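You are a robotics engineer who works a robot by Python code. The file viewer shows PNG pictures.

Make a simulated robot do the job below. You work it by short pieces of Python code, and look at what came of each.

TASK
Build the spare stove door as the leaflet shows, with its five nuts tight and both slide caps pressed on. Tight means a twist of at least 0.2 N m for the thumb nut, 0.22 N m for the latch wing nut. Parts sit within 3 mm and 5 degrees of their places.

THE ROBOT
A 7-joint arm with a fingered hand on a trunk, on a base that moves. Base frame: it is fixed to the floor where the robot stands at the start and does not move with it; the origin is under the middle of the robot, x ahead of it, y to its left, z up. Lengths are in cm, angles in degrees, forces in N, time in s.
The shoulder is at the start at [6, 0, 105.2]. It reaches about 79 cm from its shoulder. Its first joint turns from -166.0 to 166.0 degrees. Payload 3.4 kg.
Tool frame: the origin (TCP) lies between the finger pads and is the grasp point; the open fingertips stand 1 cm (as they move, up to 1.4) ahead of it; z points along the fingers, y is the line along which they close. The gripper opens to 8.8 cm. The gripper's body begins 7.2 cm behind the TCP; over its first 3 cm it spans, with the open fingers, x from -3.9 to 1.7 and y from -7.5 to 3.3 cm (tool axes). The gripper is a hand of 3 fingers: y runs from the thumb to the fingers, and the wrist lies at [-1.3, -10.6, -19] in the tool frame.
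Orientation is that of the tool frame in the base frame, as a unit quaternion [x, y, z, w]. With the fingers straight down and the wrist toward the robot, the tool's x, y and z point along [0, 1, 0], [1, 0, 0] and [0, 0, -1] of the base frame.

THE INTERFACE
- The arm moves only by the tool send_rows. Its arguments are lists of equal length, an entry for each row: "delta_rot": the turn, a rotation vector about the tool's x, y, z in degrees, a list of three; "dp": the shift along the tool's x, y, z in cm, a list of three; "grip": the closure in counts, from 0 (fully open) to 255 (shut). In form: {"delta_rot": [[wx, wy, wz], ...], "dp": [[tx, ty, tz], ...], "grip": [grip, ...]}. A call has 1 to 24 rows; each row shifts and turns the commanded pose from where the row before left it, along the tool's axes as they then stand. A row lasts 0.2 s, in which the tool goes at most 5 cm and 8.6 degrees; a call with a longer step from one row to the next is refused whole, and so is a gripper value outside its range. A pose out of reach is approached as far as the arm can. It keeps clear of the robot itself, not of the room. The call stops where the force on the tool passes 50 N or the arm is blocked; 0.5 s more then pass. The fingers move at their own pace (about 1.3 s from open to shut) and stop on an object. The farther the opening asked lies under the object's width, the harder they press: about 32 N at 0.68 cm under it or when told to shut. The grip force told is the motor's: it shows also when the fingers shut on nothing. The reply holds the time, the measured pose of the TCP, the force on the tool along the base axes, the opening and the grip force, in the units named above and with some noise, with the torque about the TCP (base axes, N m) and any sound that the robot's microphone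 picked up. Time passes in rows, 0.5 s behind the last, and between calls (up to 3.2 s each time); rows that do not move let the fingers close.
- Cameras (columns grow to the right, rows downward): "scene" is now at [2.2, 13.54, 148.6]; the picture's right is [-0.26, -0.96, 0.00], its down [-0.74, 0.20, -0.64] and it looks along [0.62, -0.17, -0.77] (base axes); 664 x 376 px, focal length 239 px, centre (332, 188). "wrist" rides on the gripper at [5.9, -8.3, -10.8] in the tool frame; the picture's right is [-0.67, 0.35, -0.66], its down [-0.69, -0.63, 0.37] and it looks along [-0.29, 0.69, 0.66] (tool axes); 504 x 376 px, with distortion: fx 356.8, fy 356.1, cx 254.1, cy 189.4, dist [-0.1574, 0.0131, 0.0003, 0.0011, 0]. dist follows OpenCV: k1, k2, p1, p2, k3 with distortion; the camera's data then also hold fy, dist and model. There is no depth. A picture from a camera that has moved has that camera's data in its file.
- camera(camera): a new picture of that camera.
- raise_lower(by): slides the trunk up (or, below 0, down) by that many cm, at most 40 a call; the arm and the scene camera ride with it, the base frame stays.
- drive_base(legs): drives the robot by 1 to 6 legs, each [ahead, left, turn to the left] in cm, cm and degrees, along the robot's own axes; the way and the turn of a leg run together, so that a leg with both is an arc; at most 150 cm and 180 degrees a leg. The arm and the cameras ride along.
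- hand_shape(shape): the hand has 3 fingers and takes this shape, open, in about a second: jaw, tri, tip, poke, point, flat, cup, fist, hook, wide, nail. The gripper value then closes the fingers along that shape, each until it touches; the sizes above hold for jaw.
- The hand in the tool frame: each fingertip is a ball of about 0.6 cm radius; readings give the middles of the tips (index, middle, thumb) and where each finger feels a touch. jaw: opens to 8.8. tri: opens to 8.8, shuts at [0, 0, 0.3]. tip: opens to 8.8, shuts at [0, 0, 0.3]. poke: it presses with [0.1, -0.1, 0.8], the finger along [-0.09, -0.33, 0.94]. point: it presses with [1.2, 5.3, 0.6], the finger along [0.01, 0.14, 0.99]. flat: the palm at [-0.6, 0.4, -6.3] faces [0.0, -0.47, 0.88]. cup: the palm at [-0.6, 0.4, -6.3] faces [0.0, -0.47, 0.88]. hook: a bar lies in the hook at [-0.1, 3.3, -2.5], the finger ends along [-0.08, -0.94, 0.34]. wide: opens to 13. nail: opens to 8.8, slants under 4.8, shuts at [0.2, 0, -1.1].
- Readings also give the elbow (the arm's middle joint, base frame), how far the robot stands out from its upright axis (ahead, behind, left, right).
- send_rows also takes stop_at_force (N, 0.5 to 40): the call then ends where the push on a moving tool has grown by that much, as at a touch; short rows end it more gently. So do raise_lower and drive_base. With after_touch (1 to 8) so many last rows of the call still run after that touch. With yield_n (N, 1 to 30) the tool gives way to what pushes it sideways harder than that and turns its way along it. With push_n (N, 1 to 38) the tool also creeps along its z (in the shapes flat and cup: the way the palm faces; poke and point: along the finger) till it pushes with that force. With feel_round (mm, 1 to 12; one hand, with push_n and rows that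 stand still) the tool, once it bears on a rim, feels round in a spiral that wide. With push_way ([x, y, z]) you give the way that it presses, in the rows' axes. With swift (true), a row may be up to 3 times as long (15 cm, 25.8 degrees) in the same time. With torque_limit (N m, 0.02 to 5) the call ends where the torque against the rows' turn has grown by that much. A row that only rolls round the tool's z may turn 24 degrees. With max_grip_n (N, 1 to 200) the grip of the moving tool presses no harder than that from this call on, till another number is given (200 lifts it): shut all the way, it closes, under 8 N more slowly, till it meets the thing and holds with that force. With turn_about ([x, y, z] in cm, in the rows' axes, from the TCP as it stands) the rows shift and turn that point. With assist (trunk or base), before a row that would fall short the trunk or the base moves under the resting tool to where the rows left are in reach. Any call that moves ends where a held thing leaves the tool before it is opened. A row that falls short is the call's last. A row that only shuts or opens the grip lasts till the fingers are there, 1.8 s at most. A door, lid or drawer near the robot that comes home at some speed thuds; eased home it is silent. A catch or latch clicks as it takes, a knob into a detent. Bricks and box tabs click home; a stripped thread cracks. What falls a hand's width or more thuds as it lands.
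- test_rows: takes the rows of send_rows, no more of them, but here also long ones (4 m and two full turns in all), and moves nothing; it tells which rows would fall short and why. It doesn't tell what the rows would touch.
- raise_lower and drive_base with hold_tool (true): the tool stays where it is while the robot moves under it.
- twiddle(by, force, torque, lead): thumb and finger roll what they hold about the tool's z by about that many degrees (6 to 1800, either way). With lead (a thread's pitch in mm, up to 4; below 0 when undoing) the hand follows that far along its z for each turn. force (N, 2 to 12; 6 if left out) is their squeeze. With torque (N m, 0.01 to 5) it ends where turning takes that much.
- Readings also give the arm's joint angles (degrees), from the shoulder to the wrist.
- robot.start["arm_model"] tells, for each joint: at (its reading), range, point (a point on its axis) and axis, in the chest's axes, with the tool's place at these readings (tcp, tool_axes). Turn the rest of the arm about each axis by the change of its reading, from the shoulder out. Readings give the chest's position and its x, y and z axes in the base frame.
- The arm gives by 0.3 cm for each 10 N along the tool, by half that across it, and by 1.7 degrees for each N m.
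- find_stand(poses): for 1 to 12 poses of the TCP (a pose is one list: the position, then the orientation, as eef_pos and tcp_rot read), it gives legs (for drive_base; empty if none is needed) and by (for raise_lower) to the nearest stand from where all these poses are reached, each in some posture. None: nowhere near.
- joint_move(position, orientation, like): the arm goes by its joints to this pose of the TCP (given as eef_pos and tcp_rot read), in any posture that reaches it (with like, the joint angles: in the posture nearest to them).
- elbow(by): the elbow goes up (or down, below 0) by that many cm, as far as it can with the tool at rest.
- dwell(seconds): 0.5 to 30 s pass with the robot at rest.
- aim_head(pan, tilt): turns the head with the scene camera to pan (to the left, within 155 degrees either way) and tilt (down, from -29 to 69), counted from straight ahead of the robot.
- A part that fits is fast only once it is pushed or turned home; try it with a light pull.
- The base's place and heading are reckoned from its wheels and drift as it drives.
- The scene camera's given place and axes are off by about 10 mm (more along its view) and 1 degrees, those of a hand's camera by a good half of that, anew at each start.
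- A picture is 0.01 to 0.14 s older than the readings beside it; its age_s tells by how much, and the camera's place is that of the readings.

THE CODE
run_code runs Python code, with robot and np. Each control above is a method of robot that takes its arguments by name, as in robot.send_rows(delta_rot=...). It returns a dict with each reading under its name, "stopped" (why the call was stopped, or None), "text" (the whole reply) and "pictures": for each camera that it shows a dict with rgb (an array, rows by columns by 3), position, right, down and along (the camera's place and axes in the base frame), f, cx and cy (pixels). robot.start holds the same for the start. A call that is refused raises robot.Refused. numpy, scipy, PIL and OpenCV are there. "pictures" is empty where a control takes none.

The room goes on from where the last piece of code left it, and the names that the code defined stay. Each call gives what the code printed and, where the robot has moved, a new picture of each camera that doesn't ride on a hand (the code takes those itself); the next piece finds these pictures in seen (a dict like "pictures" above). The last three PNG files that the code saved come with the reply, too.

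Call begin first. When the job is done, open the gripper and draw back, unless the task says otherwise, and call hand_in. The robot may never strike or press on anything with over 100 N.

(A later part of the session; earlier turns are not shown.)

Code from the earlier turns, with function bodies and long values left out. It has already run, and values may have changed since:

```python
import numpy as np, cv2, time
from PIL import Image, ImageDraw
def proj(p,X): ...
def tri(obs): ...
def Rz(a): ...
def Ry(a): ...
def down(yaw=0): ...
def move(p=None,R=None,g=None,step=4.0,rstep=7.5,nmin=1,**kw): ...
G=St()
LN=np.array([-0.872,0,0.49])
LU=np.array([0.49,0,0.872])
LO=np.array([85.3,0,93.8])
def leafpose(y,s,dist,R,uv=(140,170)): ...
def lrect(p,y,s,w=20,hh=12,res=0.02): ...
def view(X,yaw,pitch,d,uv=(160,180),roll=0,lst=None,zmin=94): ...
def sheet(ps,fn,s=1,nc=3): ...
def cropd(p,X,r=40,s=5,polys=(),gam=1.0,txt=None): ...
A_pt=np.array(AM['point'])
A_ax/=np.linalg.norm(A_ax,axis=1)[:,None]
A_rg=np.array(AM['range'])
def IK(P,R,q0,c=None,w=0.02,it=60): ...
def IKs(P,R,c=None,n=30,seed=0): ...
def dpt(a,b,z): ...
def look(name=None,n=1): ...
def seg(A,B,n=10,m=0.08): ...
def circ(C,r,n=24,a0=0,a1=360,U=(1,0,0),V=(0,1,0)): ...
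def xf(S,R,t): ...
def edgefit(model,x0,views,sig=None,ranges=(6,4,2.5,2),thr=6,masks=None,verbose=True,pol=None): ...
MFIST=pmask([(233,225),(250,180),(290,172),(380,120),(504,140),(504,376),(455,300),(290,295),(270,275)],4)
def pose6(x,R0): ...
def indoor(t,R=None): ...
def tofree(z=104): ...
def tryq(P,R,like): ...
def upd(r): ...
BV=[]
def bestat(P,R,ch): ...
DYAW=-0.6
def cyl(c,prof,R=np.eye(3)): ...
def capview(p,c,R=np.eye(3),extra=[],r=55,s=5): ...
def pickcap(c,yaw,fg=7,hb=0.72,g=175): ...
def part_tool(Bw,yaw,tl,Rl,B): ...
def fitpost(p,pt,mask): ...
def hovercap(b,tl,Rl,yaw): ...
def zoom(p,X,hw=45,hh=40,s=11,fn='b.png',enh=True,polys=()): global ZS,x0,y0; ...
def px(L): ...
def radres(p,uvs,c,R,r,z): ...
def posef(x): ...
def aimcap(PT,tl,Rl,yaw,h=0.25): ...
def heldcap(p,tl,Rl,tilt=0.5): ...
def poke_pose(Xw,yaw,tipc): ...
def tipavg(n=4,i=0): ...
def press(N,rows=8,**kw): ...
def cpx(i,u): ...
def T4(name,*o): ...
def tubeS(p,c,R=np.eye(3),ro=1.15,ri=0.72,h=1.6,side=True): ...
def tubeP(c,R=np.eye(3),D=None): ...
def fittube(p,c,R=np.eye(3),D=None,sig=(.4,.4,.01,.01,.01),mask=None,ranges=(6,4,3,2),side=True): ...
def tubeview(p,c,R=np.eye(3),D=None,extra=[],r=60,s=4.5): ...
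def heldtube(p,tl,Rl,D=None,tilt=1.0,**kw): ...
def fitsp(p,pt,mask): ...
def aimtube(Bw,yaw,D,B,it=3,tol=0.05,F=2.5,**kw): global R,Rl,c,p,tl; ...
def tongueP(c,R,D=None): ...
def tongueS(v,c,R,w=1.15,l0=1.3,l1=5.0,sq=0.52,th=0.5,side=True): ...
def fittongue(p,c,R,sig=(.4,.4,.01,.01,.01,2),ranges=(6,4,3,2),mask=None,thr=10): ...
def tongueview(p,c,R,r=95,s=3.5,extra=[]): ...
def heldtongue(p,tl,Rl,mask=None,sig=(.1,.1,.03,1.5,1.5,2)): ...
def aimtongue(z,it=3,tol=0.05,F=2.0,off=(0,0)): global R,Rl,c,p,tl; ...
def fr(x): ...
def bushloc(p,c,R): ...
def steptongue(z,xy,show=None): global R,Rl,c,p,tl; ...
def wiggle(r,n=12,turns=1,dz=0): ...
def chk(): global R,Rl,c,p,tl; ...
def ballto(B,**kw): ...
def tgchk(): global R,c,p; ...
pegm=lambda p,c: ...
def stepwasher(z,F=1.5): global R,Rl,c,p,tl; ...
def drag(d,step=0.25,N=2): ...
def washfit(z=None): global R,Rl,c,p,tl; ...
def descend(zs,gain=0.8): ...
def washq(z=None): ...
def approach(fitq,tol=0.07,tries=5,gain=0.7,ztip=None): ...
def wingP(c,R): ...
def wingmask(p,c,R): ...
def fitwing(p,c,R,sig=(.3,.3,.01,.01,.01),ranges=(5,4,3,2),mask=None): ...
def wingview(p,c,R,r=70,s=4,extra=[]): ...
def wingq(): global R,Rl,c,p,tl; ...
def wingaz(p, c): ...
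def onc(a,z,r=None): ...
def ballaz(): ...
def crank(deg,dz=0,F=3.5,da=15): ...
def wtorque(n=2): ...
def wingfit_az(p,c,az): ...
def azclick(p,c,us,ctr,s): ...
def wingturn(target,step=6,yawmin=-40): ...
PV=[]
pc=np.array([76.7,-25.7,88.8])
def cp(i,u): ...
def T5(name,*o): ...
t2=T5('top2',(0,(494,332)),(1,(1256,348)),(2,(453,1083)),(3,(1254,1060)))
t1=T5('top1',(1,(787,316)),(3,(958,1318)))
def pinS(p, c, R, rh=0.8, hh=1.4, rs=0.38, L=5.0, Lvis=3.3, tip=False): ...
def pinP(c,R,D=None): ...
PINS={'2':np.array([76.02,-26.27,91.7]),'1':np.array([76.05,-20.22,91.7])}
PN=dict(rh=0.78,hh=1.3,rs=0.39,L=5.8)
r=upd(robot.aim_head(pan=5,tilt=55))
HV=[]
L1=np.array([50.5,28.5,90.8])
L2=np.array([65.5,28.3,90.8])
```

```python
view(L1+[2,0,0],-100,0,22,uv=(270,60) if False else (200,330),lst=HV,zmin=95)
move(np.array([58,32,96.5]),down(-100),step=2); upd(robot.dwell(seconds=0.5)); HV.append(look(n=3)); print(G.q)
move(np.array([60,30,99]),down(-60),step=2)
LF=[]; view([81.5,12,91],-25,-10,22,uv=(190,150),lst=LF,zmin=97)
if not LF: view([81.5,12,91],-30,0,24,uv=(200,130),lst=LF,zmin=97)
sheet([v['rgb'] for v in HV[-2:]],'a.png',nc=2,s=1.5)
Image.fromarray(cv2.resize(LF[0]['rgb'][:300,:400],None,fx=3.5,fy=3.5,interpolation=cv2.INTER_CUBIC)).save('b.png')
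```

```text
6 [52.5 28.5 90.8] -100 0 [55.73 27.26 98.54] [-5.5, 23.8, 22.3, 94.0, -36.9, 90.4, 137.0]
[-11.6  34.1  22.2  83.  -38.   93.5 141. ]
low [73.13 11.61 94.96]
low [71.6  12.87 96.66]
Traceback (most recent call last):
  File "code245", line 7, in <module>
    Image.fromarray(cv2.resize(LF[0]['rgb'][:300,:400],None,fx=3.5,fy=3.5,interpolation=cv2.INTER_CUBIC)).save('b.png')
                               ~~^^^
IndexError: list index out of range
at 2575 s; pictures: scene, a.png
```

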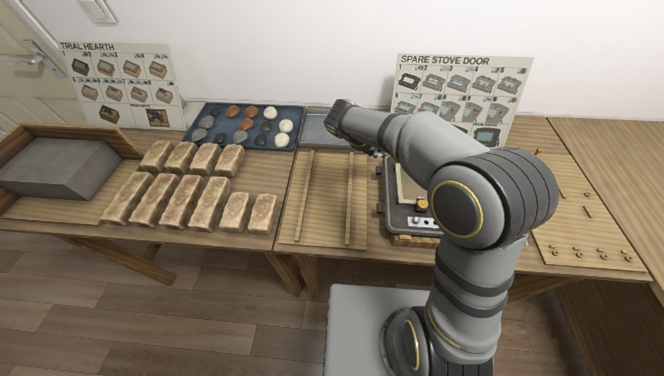

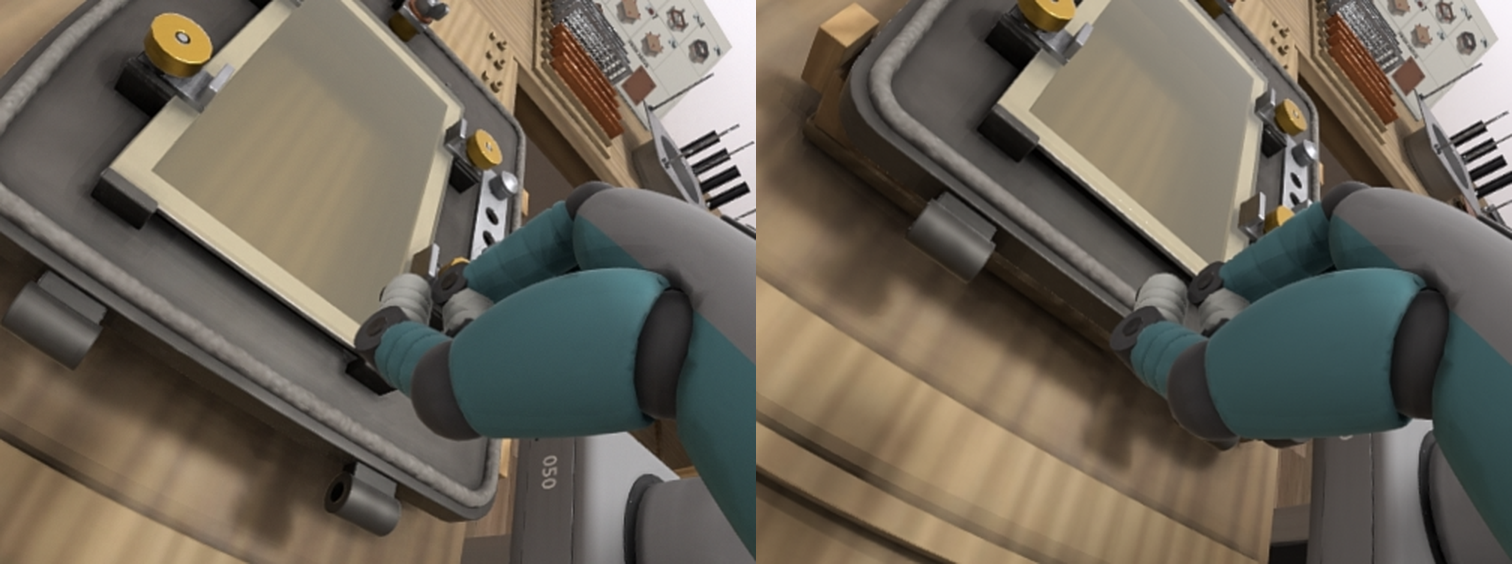

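```python
import inspect
print(len(HV))
for i,p in enumerate(HV): print(i,p['position'].round(1),p['along'].round(2))
sheet(HV,'a.png',s=1,nc=3)
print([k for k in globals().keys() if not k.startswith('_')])
```

```text
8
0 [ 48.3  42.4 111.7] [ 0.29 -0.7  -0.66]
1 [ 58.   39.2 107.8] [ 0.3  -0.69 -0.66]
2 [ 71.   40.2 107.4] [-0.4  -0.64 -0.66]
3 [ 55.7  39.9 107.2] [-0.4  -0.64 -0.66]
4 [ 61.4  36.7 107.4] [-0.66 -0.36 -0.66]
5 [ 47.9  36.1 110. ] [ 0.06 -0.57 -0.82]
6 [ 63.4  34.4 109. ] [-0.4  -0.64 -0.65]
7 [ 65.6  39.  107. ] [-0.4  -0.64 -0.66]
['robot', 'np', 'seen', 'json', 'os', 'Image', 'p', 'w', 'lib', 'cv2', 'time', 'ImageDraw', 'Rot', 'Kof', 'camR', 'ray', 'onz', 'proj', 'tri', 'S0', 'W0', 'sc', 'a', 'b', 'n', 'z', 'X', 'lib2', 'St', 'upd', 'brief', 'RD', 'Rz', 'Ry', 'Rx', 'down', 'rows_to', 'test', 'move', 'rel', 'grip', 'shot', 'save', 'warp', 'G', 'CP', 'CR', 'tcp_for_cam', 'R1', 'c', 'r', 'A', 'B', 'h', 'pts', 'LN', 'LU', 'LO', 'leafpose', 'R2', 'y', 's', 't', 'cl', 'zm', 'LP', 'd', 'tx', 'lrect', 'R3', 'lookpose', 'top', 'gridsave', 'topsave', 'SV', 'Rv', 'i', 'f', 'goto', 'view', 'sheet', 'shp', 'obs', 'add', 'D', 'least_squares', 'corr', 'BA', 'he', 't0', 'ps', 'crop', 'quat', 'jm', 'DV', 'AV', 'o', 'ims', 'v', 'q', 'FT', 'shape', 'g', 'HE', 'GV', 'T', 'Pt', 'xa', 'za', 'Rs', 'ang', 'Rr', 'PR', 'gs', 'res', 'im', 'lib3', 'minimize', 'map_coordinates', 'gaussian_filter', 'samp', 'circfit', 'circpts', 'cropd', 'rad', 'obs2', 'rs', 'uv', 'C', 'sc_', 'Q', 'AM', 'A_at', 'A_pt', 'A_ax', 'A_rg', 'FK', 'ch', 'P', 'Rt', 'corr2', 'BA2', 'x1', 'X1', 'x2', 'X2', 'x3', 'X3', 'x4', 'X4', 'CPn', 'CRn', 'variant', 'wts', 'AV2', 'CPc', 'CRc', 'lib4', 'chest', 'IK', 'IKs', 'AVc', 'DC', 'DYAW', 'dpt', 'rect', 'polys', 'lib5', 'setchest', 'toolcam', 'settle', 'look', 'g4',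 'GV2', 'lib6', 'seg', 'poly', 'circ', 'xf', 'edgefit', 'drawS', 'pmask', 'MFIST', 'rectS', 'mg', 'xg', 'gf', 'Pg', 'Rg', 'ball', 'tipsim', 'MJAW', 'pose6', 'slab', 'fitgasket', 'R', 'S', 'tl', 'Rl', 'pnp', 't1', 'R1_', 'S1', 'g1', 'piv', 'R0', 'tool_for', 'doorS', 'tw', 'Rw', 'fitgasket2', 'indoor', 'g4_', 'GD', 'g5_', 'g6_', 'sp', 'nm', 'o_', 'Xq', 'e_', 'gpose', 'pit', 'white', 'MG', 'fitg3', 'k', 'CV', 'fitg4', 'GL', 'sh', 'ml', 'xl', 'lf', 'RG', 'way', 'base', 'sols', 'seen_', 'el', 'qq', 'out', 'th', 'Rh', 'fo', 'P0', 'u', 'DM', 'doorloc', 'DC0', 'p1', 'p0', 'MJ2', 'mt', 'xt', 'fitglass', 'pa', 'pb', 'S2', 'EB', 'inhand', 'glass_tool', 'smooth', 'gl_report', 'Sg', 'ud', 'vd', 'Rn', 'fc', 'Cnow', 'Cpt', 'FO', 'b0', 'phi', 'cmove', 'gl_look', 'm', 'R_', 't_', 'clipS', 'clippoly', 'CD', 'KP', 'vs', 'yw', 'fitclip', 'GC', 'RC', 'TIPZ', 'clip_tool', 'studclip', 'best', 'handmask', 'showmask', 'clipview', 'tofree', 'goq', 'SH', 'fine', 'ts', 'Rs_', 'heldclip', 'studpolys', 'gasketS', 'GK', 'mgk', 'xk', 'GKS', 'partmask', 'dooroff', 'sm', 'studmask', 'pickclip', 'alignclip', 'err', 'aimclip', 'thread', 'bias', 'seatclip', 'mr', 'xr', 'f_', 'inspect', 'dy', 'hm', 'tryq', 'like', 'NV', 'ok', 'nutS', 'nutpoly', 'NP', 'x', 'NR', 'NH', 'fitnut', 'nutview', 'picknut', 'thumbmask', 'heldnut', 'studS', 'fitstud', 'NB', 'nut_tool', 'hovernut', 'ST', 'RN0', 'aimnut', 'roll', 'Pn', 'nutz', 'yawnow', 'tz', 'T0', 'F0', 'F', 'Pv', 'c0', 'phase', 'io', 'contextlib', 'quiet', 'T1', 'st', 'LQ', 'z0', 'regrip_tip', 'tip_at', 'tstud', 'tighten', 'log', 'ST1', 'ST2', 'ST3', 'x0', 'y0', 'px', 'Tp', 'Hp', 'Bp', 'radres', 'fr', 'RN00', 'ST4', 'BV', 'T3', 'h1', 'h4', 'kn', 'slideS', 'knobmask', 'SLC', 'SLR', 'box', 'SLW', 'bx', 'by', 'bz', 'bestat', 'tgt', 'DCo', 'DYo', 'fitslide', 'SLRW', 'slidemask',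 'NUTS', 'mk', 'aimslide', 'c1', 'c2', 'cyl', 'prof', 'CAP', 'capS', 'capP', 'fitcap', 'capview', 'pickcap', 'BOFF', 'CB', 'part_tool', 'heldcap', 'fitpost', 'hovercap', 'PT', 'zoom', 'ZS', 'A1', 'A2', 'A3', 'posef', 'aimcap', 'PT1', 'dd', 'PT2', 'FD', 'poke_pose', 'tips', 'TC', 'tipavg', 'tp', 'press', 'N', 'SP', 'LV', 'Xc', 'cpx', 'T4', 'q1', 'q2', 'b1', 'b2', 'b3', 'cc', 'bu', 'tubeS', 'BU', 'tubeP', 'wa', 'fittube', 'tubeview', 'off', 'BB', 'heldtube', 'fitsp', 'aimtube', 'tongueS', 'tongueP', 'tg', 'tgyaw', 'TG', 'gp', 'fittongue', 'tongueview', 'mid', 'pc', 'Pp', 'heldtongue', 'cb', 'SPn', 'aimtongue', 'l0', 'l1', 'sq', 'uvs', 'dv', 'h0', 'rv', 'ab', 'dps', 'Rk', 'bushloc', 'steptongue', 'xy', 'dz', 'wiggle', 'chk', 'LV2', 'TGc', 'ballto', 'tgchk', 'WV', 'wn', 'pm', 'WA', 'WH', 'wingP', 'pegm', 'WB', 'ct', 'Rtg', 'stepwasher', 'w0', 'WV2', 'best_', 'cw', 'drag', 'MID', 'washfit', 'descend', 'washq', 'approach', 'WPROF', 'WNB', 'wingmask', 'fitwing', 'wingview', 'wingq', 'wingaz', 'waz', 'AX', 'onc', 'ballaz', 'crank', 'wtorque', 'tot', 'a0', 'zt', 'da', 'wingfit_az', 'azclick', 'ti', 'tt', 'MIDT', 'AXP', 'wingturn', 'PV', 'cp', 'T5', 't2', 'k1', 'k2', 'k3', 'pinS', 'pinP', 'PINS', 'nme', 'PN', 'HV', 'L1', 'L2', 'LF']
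at 2575 s; pictures: a.png
```

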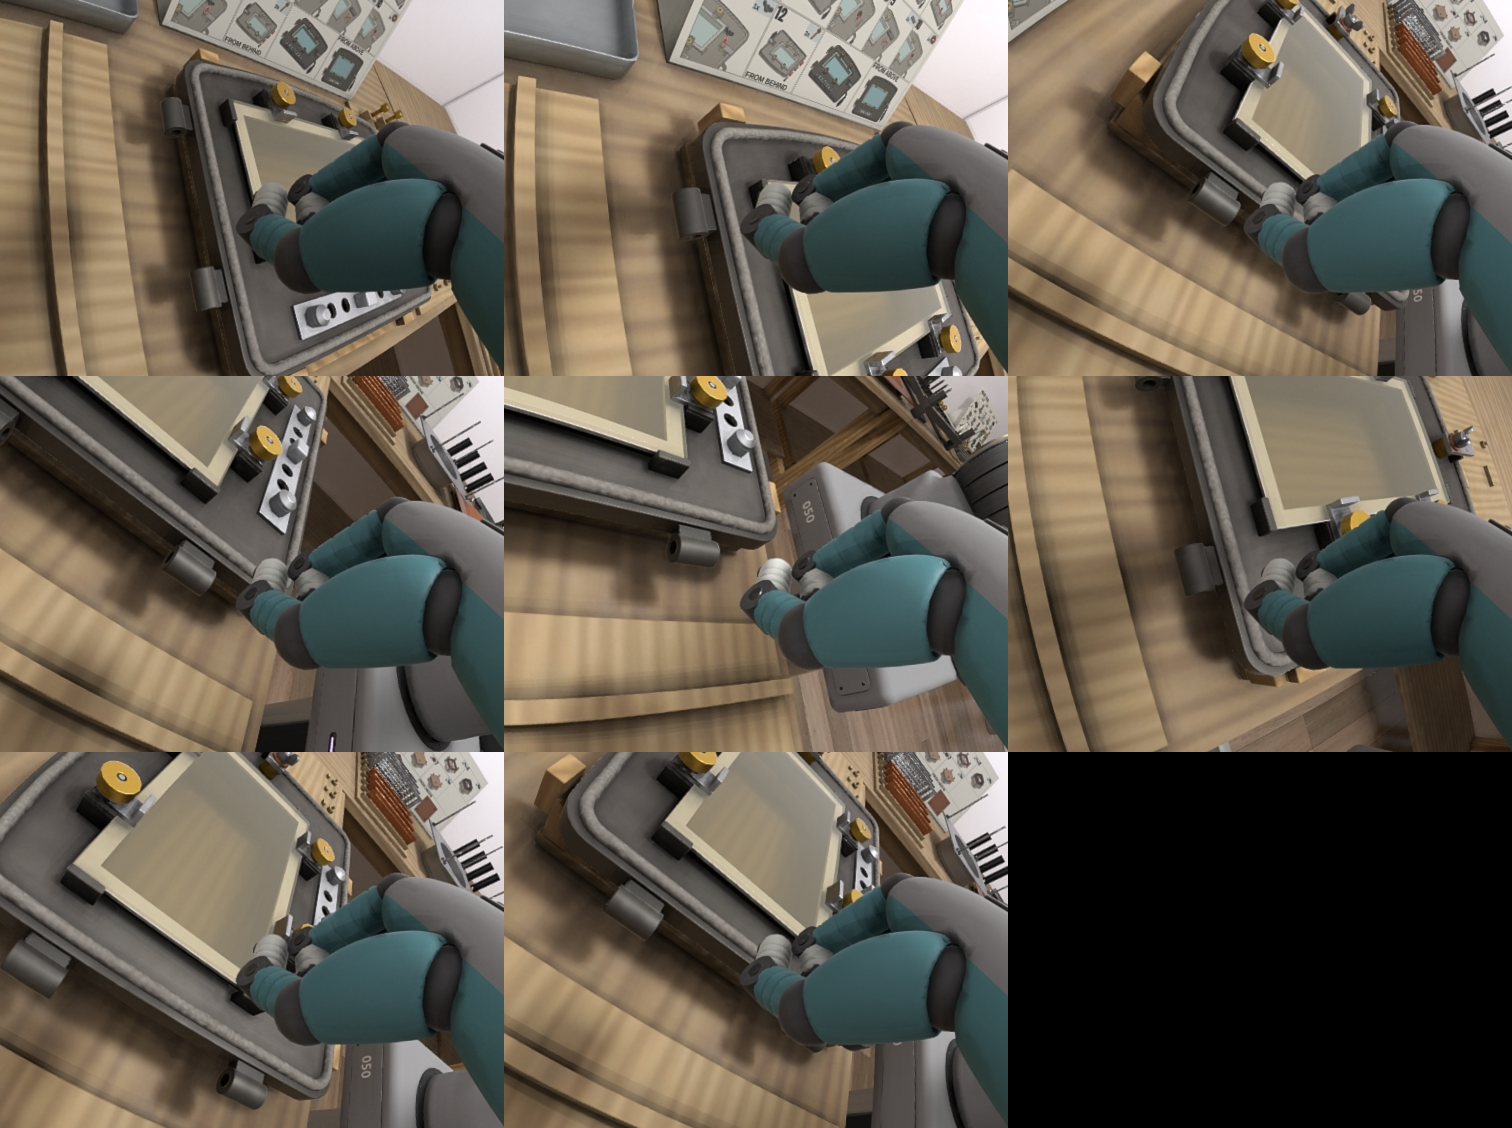

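```python
print(type(LF), len(LF) if hasattr(LF,'__len__') else '')
print(LN,LU,LO)
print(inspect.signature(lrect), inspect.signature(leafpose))
im=Image.fromarray(HV[1]['rgb']).crop((150,0,450,140)).resize((1500,700),Image.BICUBIC); im.save('a.png')
ims=[]
for i,X in [(0,(184,118)),(0,(207,288)),(1,(192,212)),(2,(210,200)),(3,(188,190)),(4,(190,172)),(5,(190,190)),(6,(243,332)),(7,(131,160))]:
    A=np.asarray(HV[i]['rgb'],float)[max(X[1]-40,0):X[1]+40,X[0]-45:X[0]+45]
    lo,hi=np.percentile(A,[1,92]); A=np.clip((A-lo)/(hi-lo),0,1)**0.8*255
    ims.append(np.array(Image.fromarray(A.astype(np.uint8)).resize((A.shape[1]*6,A.shape[0]*6),Image.BICUBIC)))
sheet(ims,'b.png',nc=3)
```

```text
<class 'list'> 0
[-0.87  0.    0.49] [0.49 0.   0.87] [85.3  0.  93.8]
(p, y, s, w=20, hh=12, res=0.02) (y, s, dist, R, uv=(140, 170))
at 2575 s; pictures: a.png, b.png
```

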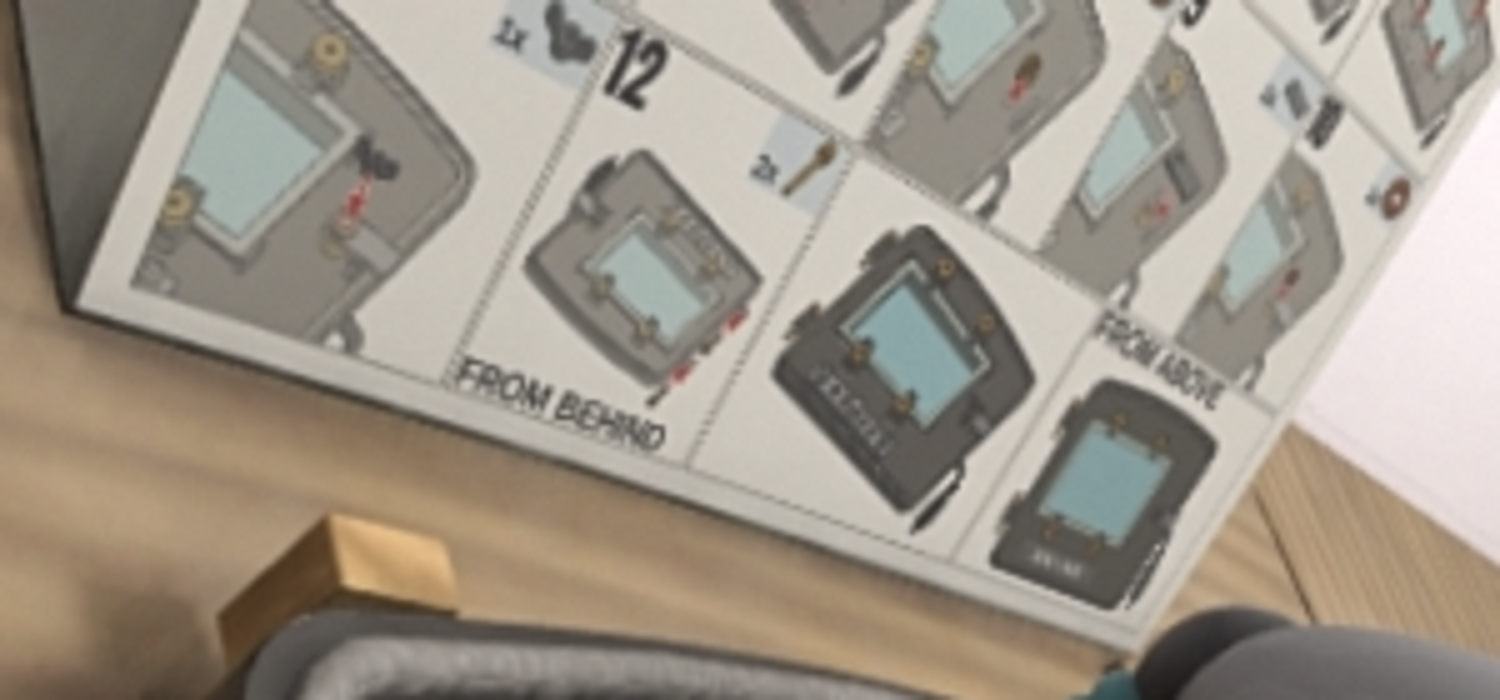

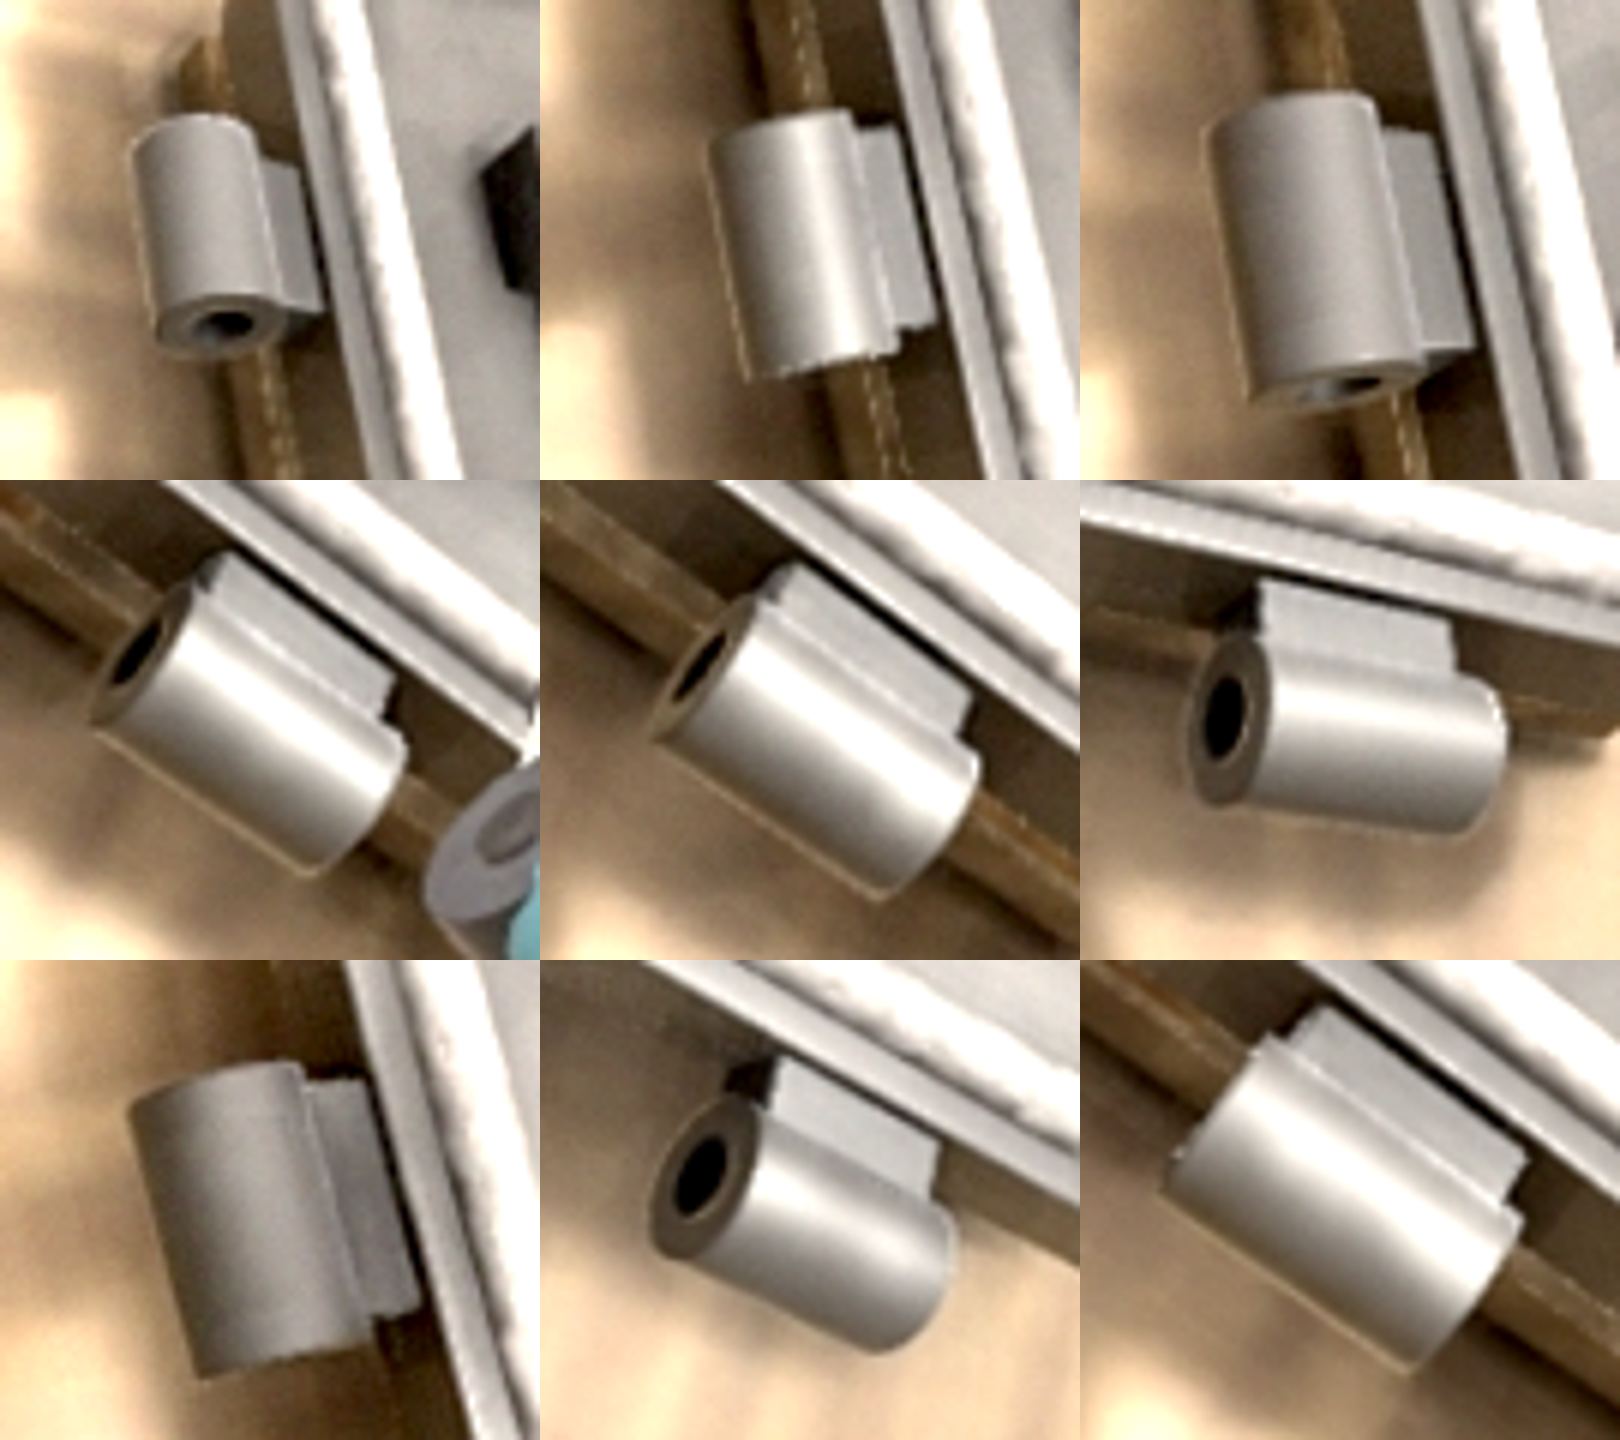

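```python
def tp_(o,u): return np.array(o)+np.array(u)/6-0.5
Xn=tri([(HV[3],tp_((143,150),(162,188))),(HV[4],tp_((145,132),(145,235))),(HV[6],tp_((198,292),(162,217)))]); print('near lug far face',Xn)
Xf=tri([(HV[0],tp_((139,78),(222,325))),(HV[1],tp_((147,172),(260,385)))]); print('far lug near face',Xf)
Xn=np.array(Xn[0] if isinstance(Xn,tuple) else Xn)
def lugS(p,c,R,ro=1.0,ri=0.45,L=3.0):
    # c: centre of far face; local z = +x (out of far face); lug spans z in [-L,0]
    v=R.T@(p['position']-c); az=np.arctan2(v[1],v[0]); azd=np.degrees(az); S=[]
    dist=np.hypot(v[0],v[1]); b=np.arccos(ro/dist)
    for s in(1,-1):
        n=np.array([np.cos(az+s*b),np.sin(az+s*b),0])
        S.append(seg(ro*n+[0,0,-0.1],ro*n+[0,0,-L+0.1],10))
    S.append(circ([0,0,0],ro,14,azd-80,azd+80)); S.append(circ([0,0,-L],ro,14,azd-80,azd+80))
    if v[2]>2: S.append(circ([0,0,0],ri,14)); S.append(circ([0,0,0],ro,8,azd+100,azd+260))
    if v[2]<-L-2: S.append(circ([0,0,-L],ri,14)); S.append(circ([0,0,-L],ro,8,azd+100,azd+260))
    return xf(np.concatenate(S),R,c)
RLG=Rz(DYAW)@Ry(90)
def lugP(c,R=None,ro=1.0,ri=0.45,L=3.0): return cyl(c,[(ro,0),(ri,0),(ro,-L),(ri,-L)],RLG if R is None else R)
ims=[]
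for i in (0,3,4,5,6): ims.append(zoom(HV[i],Xn-[1.5,0,0],s=6,fn=None,polys=lugP(Xn)))
Xf2=Xn+Rz(DYAW)@[16,0,0]
for i in (0,1,2,7): ims.append(zoom(HV[i],Xf2-[1.5,0,0],s=6,fn=None,polys=lugP(Xf2)))
sheet(ims,'b.png')
```

```text
near lug far face (array([51.28, 27.33, 90.57]), [0.5, 0.9, 0.5])
far lug near face (array([62.5 , 27.33, 90.57]), [0.3, 0.4])
at 2575 s; pictures: b.png
```

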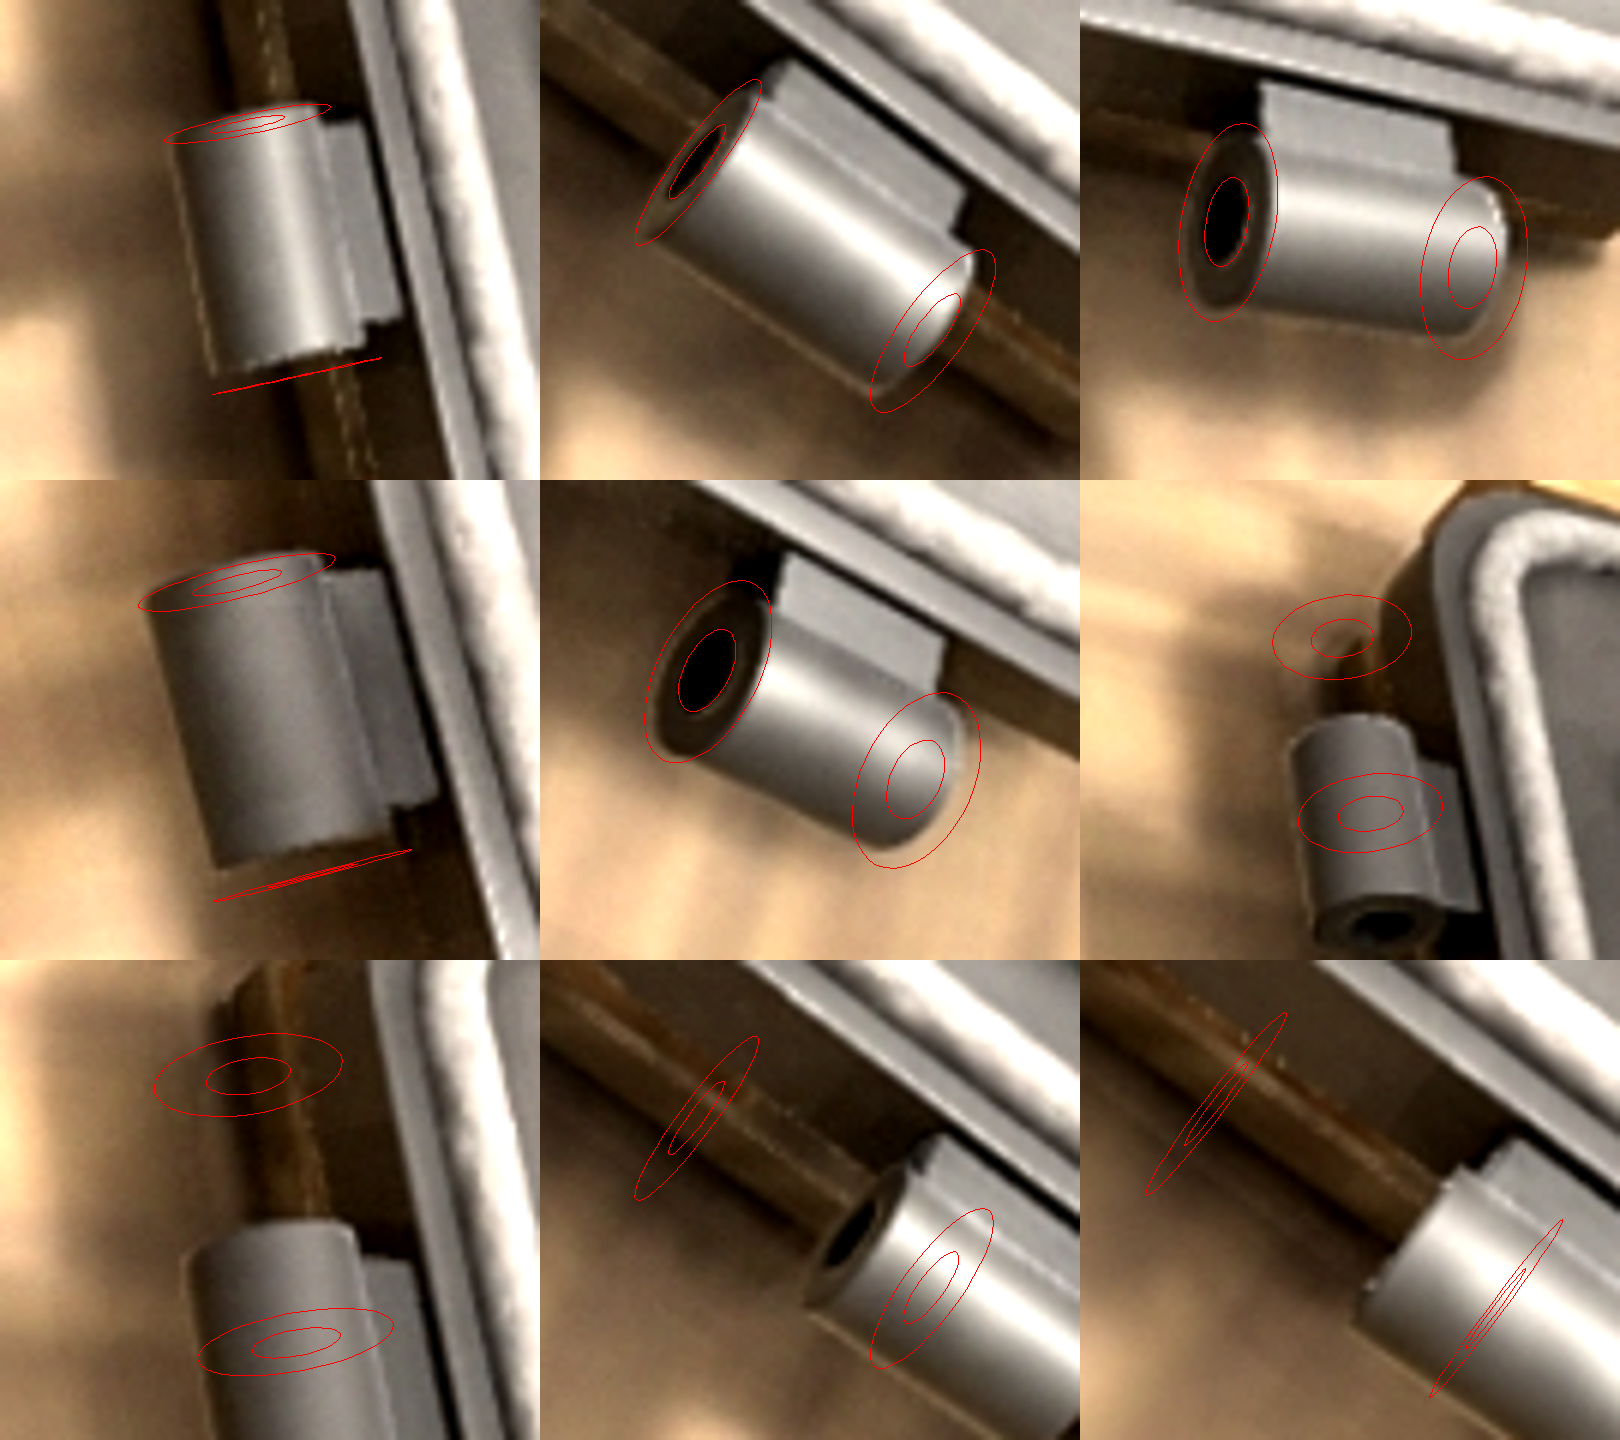

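```python
LG={}
for nm_,c0_,ids in [('n',Xn,(0,3,4,5,6)),('f',np.array([65.3,27.3,90.57]),(0,1,2,7))]:
    vs=[HV[i] for i in ids]
    m=lambda x,k: lugS(vs[k],c0_+x[:3],RLG,0.9+x[3],0.43+x[4],2.8+x[5])
    x=edgefit(m,np.zeros(6),vs,sig=(1,1,1,.2,.1,.3),ranges=(4,3,2,1.5),thr=8,masks=[MFIST]*len(vs))
    LG[nm_]=c0_+x[:3]; print(nm_,LG[nm_],x[3:]+[0.9,0.43,2.8],indoor(LG[nm_]))
ims=[]
LD=dict(ro=0.9,ri=0.43,L=2.8)
for i in (0,3,4,5,6): ims.append(zoom(HV[i],LG['n']-[1.5,0,0],s=6,fn=None,polys=lugP(LG['n'],**LD)))
for i in (0,1,2,7): ims.append(zoom(HV[i],LG['f']-[1.5,0,0],s=6,fn=None,polys=lugP(LG['f'],**LD)))
sheet(ims,'b.png')
```

```text
fit [0.03, 0.04, 0.08, -0.04, -0.04, 0.01] n 293 med 0.39 inl 262
n [51.32 27.37 90.65] [0.86 0.39 2.81] [-7.18 17.08 90.68]
fit [-0.01, -0.02, 0.02, -0.05, -0.09, 0.01] n 246 med 0.43 inl 215
f [65.29 27.28 90.59] [0.85 0.34 2.81] [ 6.79 17.13 90.62]
at 2575 s; pictures: b.png
```

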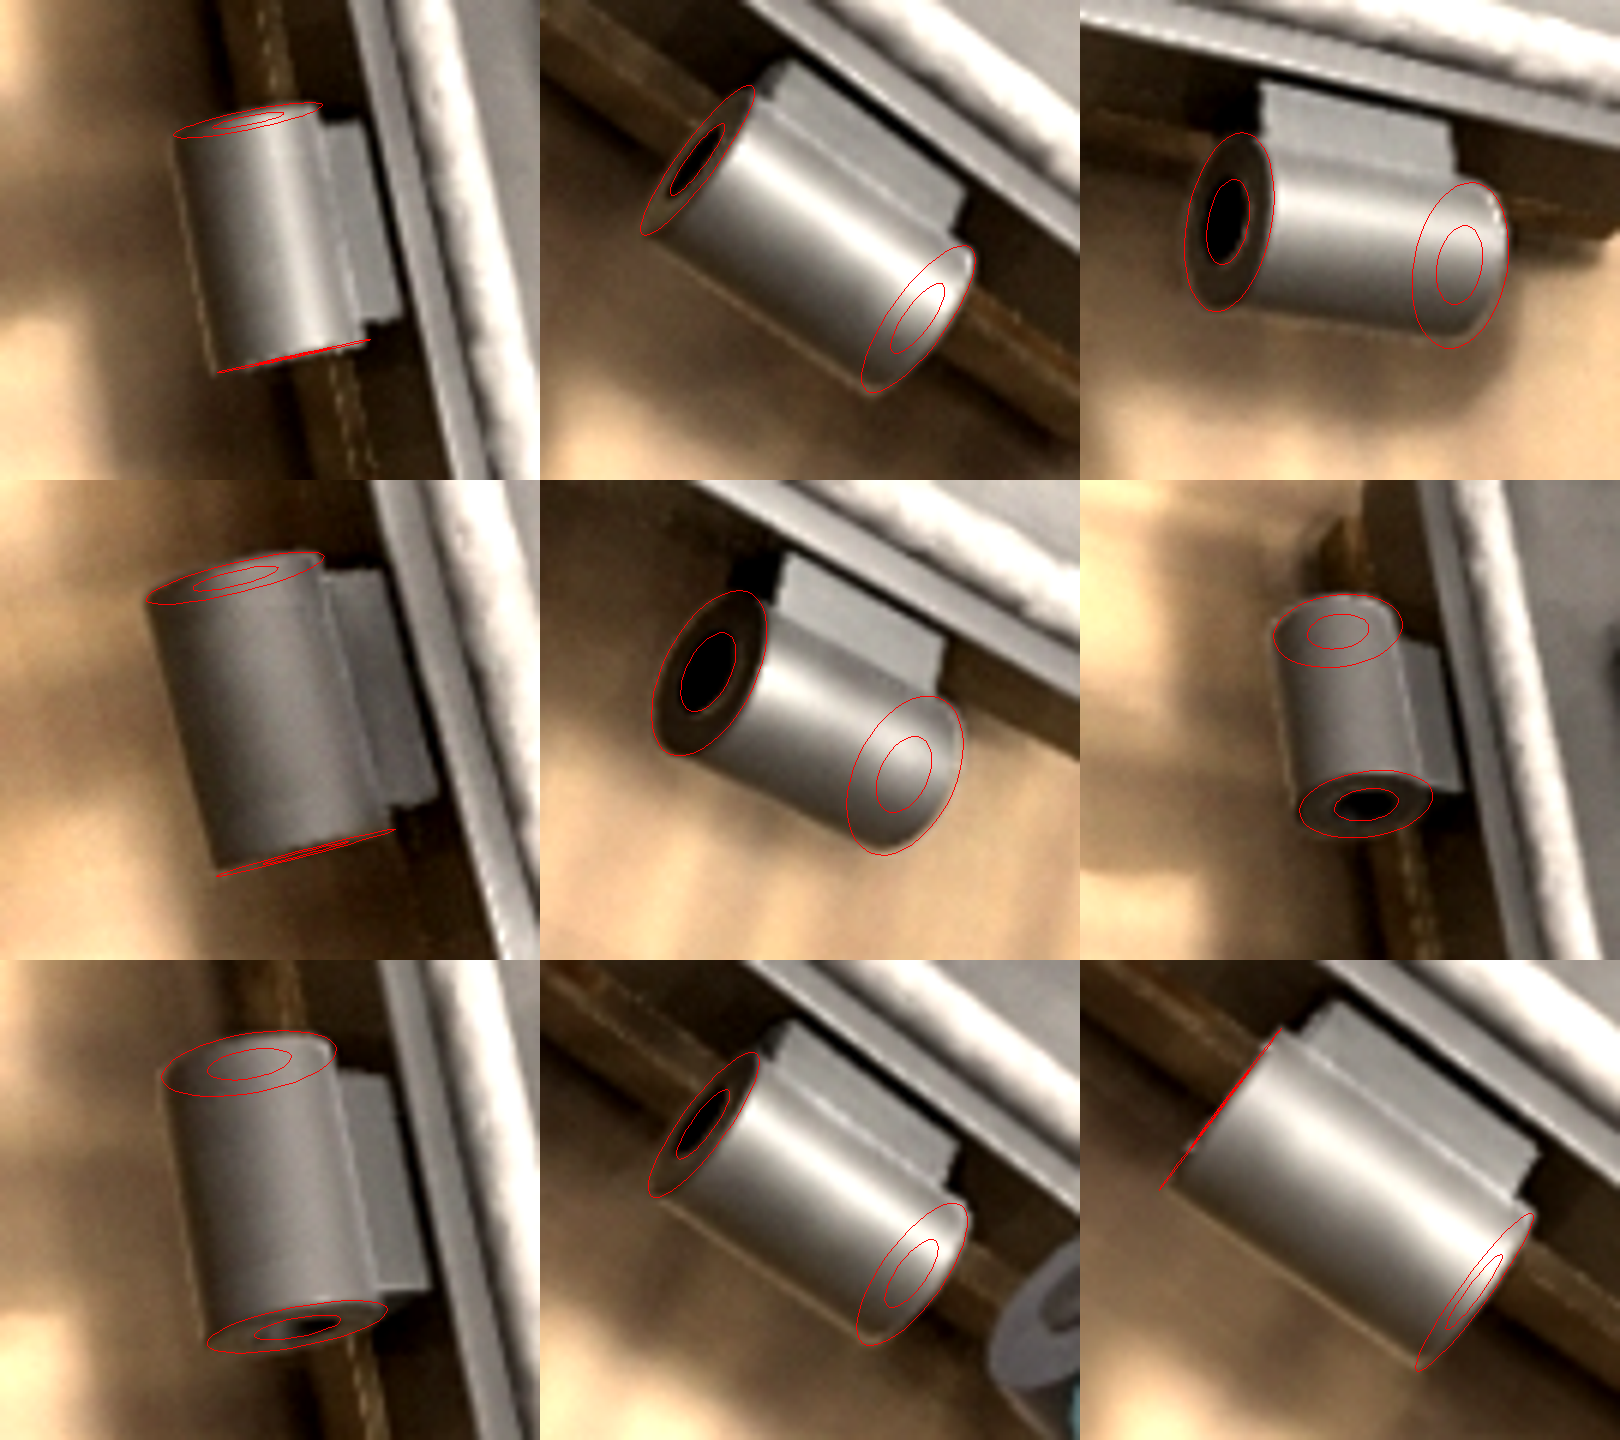

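```python
LD=dict(ro=0.87,ri=0.42,L=2.8)
print(A_pt.round(1)); print(A_ax.round(2)); print(A_rg); print(G.r['chest position'])
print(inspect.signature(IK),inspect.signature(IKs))
# wall overlay
ims=[]
for i,X in [(4,LG['n']),(5,LG['n']),(1,LG['f']),(2,LG['f'])]:
    polys=[np.array([dpt(-14,b,z),dpt(14,b,z)]) for b,z in [(15.5,91.39),(15.0,91.39)]]
    polys=[np.array([P[0]+(P[1]-P[0])*s for s in np.linspace(0,1,30)]) for P in polys]
    ims.append(zoom(HV[i],X-[1.5,1,0],hw=60,hh=50,s=6,fn=None,polys=polys+lugP(X,**LD)))
sheet(ims,'b.png',nc=2)
def placeR(al,th,sgn=1):
    t=Rz(DYAW)@np.array([-1.,0,0]); a,h=np.radians([al,th])
    w=Rz(DYAW)@np.array([0,-np.sin(h),-np.cos(h)])
    z=np.sin(a)*t+np.cos(a)*w; x=sgn*(np.cos(a)*t-np.sin(a)*w); y=np.cross(z,x)
    return np.c_[x,y,z]
ch0=np.array(G.r['chest position'])
for al in (0,15,30,40):
  for th in (55,70,85):
    R=placeR(al,th)
    o=[]
    for nm_ in 'nf':
        P=LG[nm_]+[5.8,0,0]
        o.append(bestat(P,R,ch0+[2,0,0]))
    print(al,th,o)
```

```text
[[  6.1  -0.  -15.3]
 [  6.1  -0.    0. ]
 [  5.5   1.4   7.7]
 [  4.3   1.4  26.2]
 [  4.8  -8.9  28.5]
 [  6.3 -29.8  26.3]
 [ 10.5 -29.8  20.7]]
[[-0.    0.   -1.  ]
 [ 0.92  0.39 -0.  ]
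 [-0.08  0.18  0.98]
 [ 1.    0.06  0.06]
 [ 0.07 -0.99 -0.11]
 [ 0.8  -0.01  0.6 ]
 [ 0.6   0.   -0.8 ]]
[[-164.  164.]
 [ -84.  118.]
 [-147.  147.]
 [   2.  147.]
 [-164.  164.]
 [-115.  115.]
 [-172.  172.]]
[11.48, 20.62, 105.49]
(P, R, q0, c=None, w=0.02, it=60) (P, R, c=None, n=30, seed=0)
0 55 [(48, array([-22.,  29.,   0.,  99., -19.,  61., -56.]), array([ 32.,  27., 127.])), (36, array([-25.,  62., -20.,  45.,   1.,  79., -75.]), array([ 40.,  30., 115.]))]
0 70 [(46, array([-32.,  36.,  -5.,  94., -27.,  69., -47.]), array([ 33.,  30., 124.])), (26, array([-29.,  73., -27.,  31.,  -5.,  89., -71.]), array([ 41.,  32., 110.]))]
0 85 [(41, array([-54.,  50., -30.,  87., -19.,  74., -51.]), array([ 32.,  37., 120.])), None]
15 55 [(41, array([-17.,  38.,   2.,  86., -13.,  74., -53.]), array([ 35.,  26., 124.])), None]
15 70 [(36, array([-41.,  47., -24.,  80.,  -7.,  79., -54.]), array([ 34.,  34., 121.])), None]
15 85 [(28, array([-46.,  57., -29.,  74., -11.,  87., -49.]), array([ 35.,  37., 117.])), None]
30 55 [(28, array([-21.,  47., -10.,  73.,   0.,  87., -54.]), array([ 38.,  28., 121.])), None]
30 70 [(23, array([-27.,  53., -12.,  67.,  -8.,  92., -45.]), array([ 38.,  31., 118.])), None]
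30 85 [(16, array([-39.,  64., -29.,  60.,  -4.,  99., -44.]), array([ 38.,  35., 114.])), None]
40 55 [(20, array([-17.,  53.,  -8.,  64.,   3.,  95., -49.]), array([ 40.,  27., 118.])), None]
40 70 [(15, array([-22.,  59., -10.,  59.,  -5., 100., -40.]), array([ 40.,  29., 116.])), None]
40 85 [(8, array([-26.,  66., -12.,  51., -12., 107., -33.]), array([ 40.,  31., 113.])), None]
at 2575 s; pictures: b.png
```

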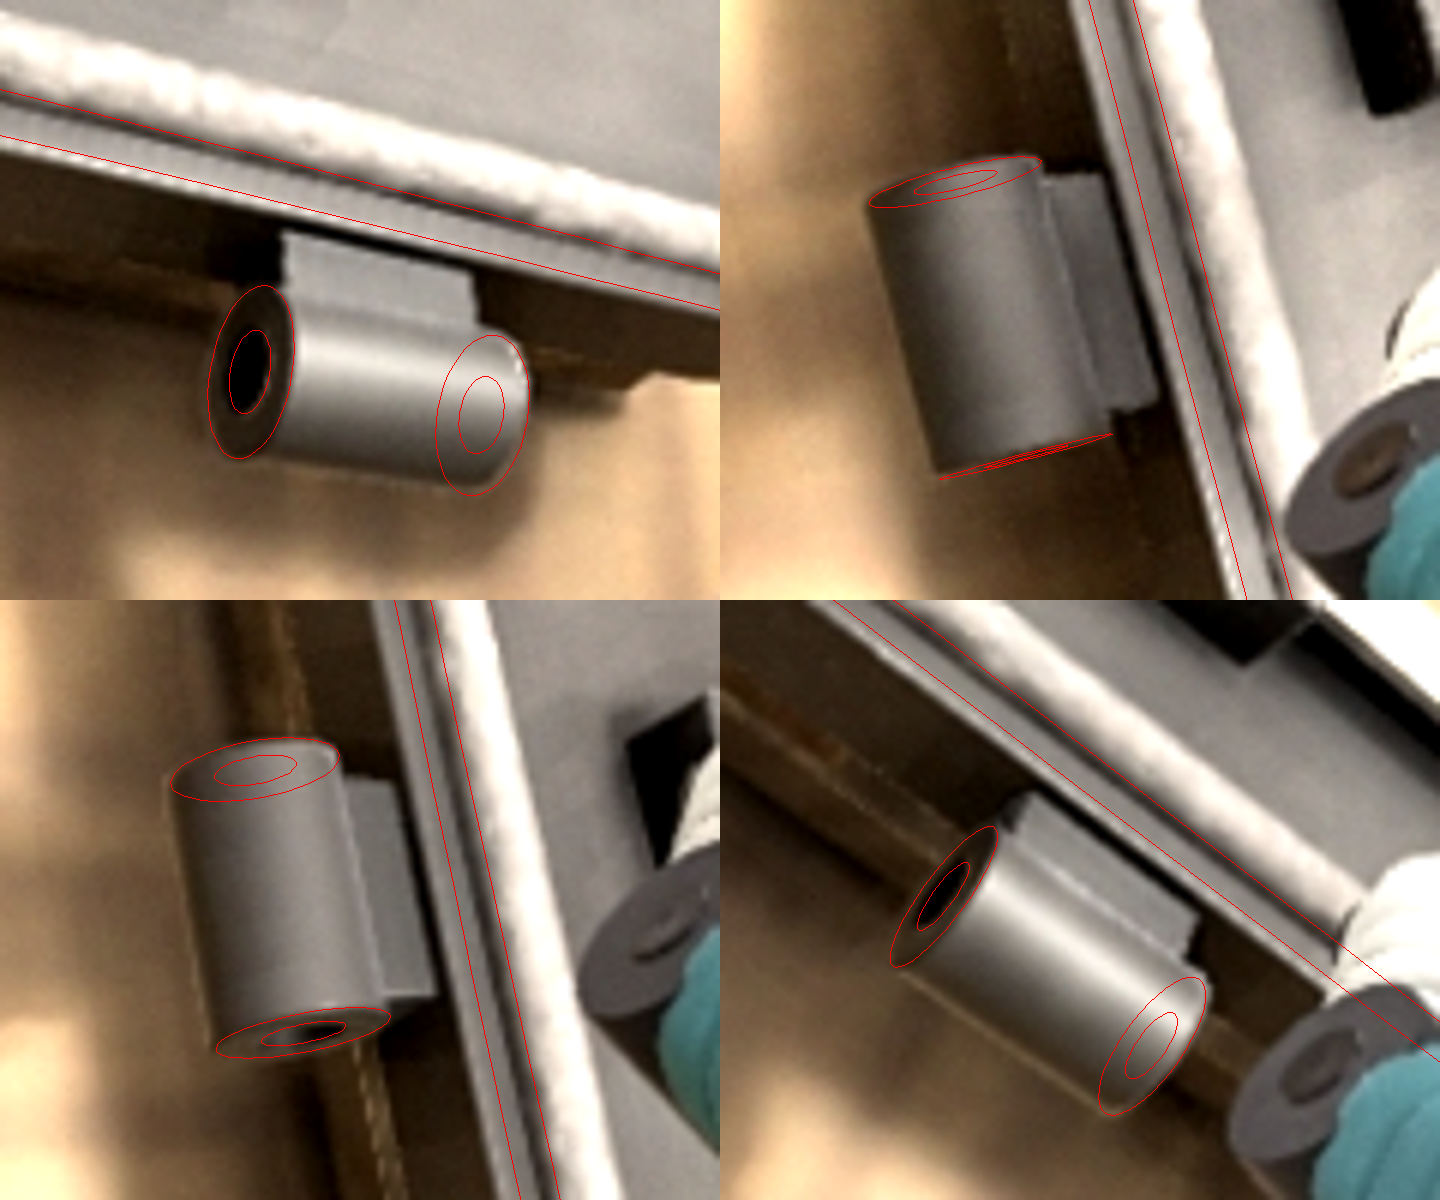

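```python
print(G.r['text'])
ps=[]
for pan,tilt in [(0,69),(50,50),(90,40)]:
    upd(robot.aim_head(pan=pan,tilt=tilt)); ps.append(robot.camera(camera='scene')['pictures']['scene'])
upd(robot.aim_head(pan=5,tilt=55))
ROOM=ps
sheet(ps,'a.png',s=1.3,nc=2)
```

```text
clock: 2574.6
eef_pos: [60.01, 30.04, 99.16]
tcp_rot: [0.966, 0.259, 0.0, 0.001]
ft_force: [0.0, -1.4, 0.0]
torque: [-0.04, 0.01, -0.02]
finger_gap: 0.02
finger_force: 0.0
shape: fist
fingertips: [[0.51, -0.54, -4.91], [-0.79, -0.64, -4.75], [1.58, 1.52, -1.56]]
joint angles: [-4.6, 19.0, 25.0, 99.8, -48.5, 70.7, 109.1]
elbow: [28.84, 22.98, 129.39]
joints allow a turn about the tool's z of: [80.0, -60.0]
trunk travel left (down, up): [-52.8, 6.2]
robot x, y, heading: [11.68, 20.6, 0.5]
stands out: [51.8, 26.4, 27.9, 27.8]
chest position: [11.48, 20.62, 105.49]
chest axes: [[1.0, 0.0078, 0.0002], [-0.0078, 1.0, -0.0008], [-0.0002, 0.0008, 1.0]]
head pan, tilt: [5.0, 54.9]
at 2581 s; pictures: scene, a.png
```

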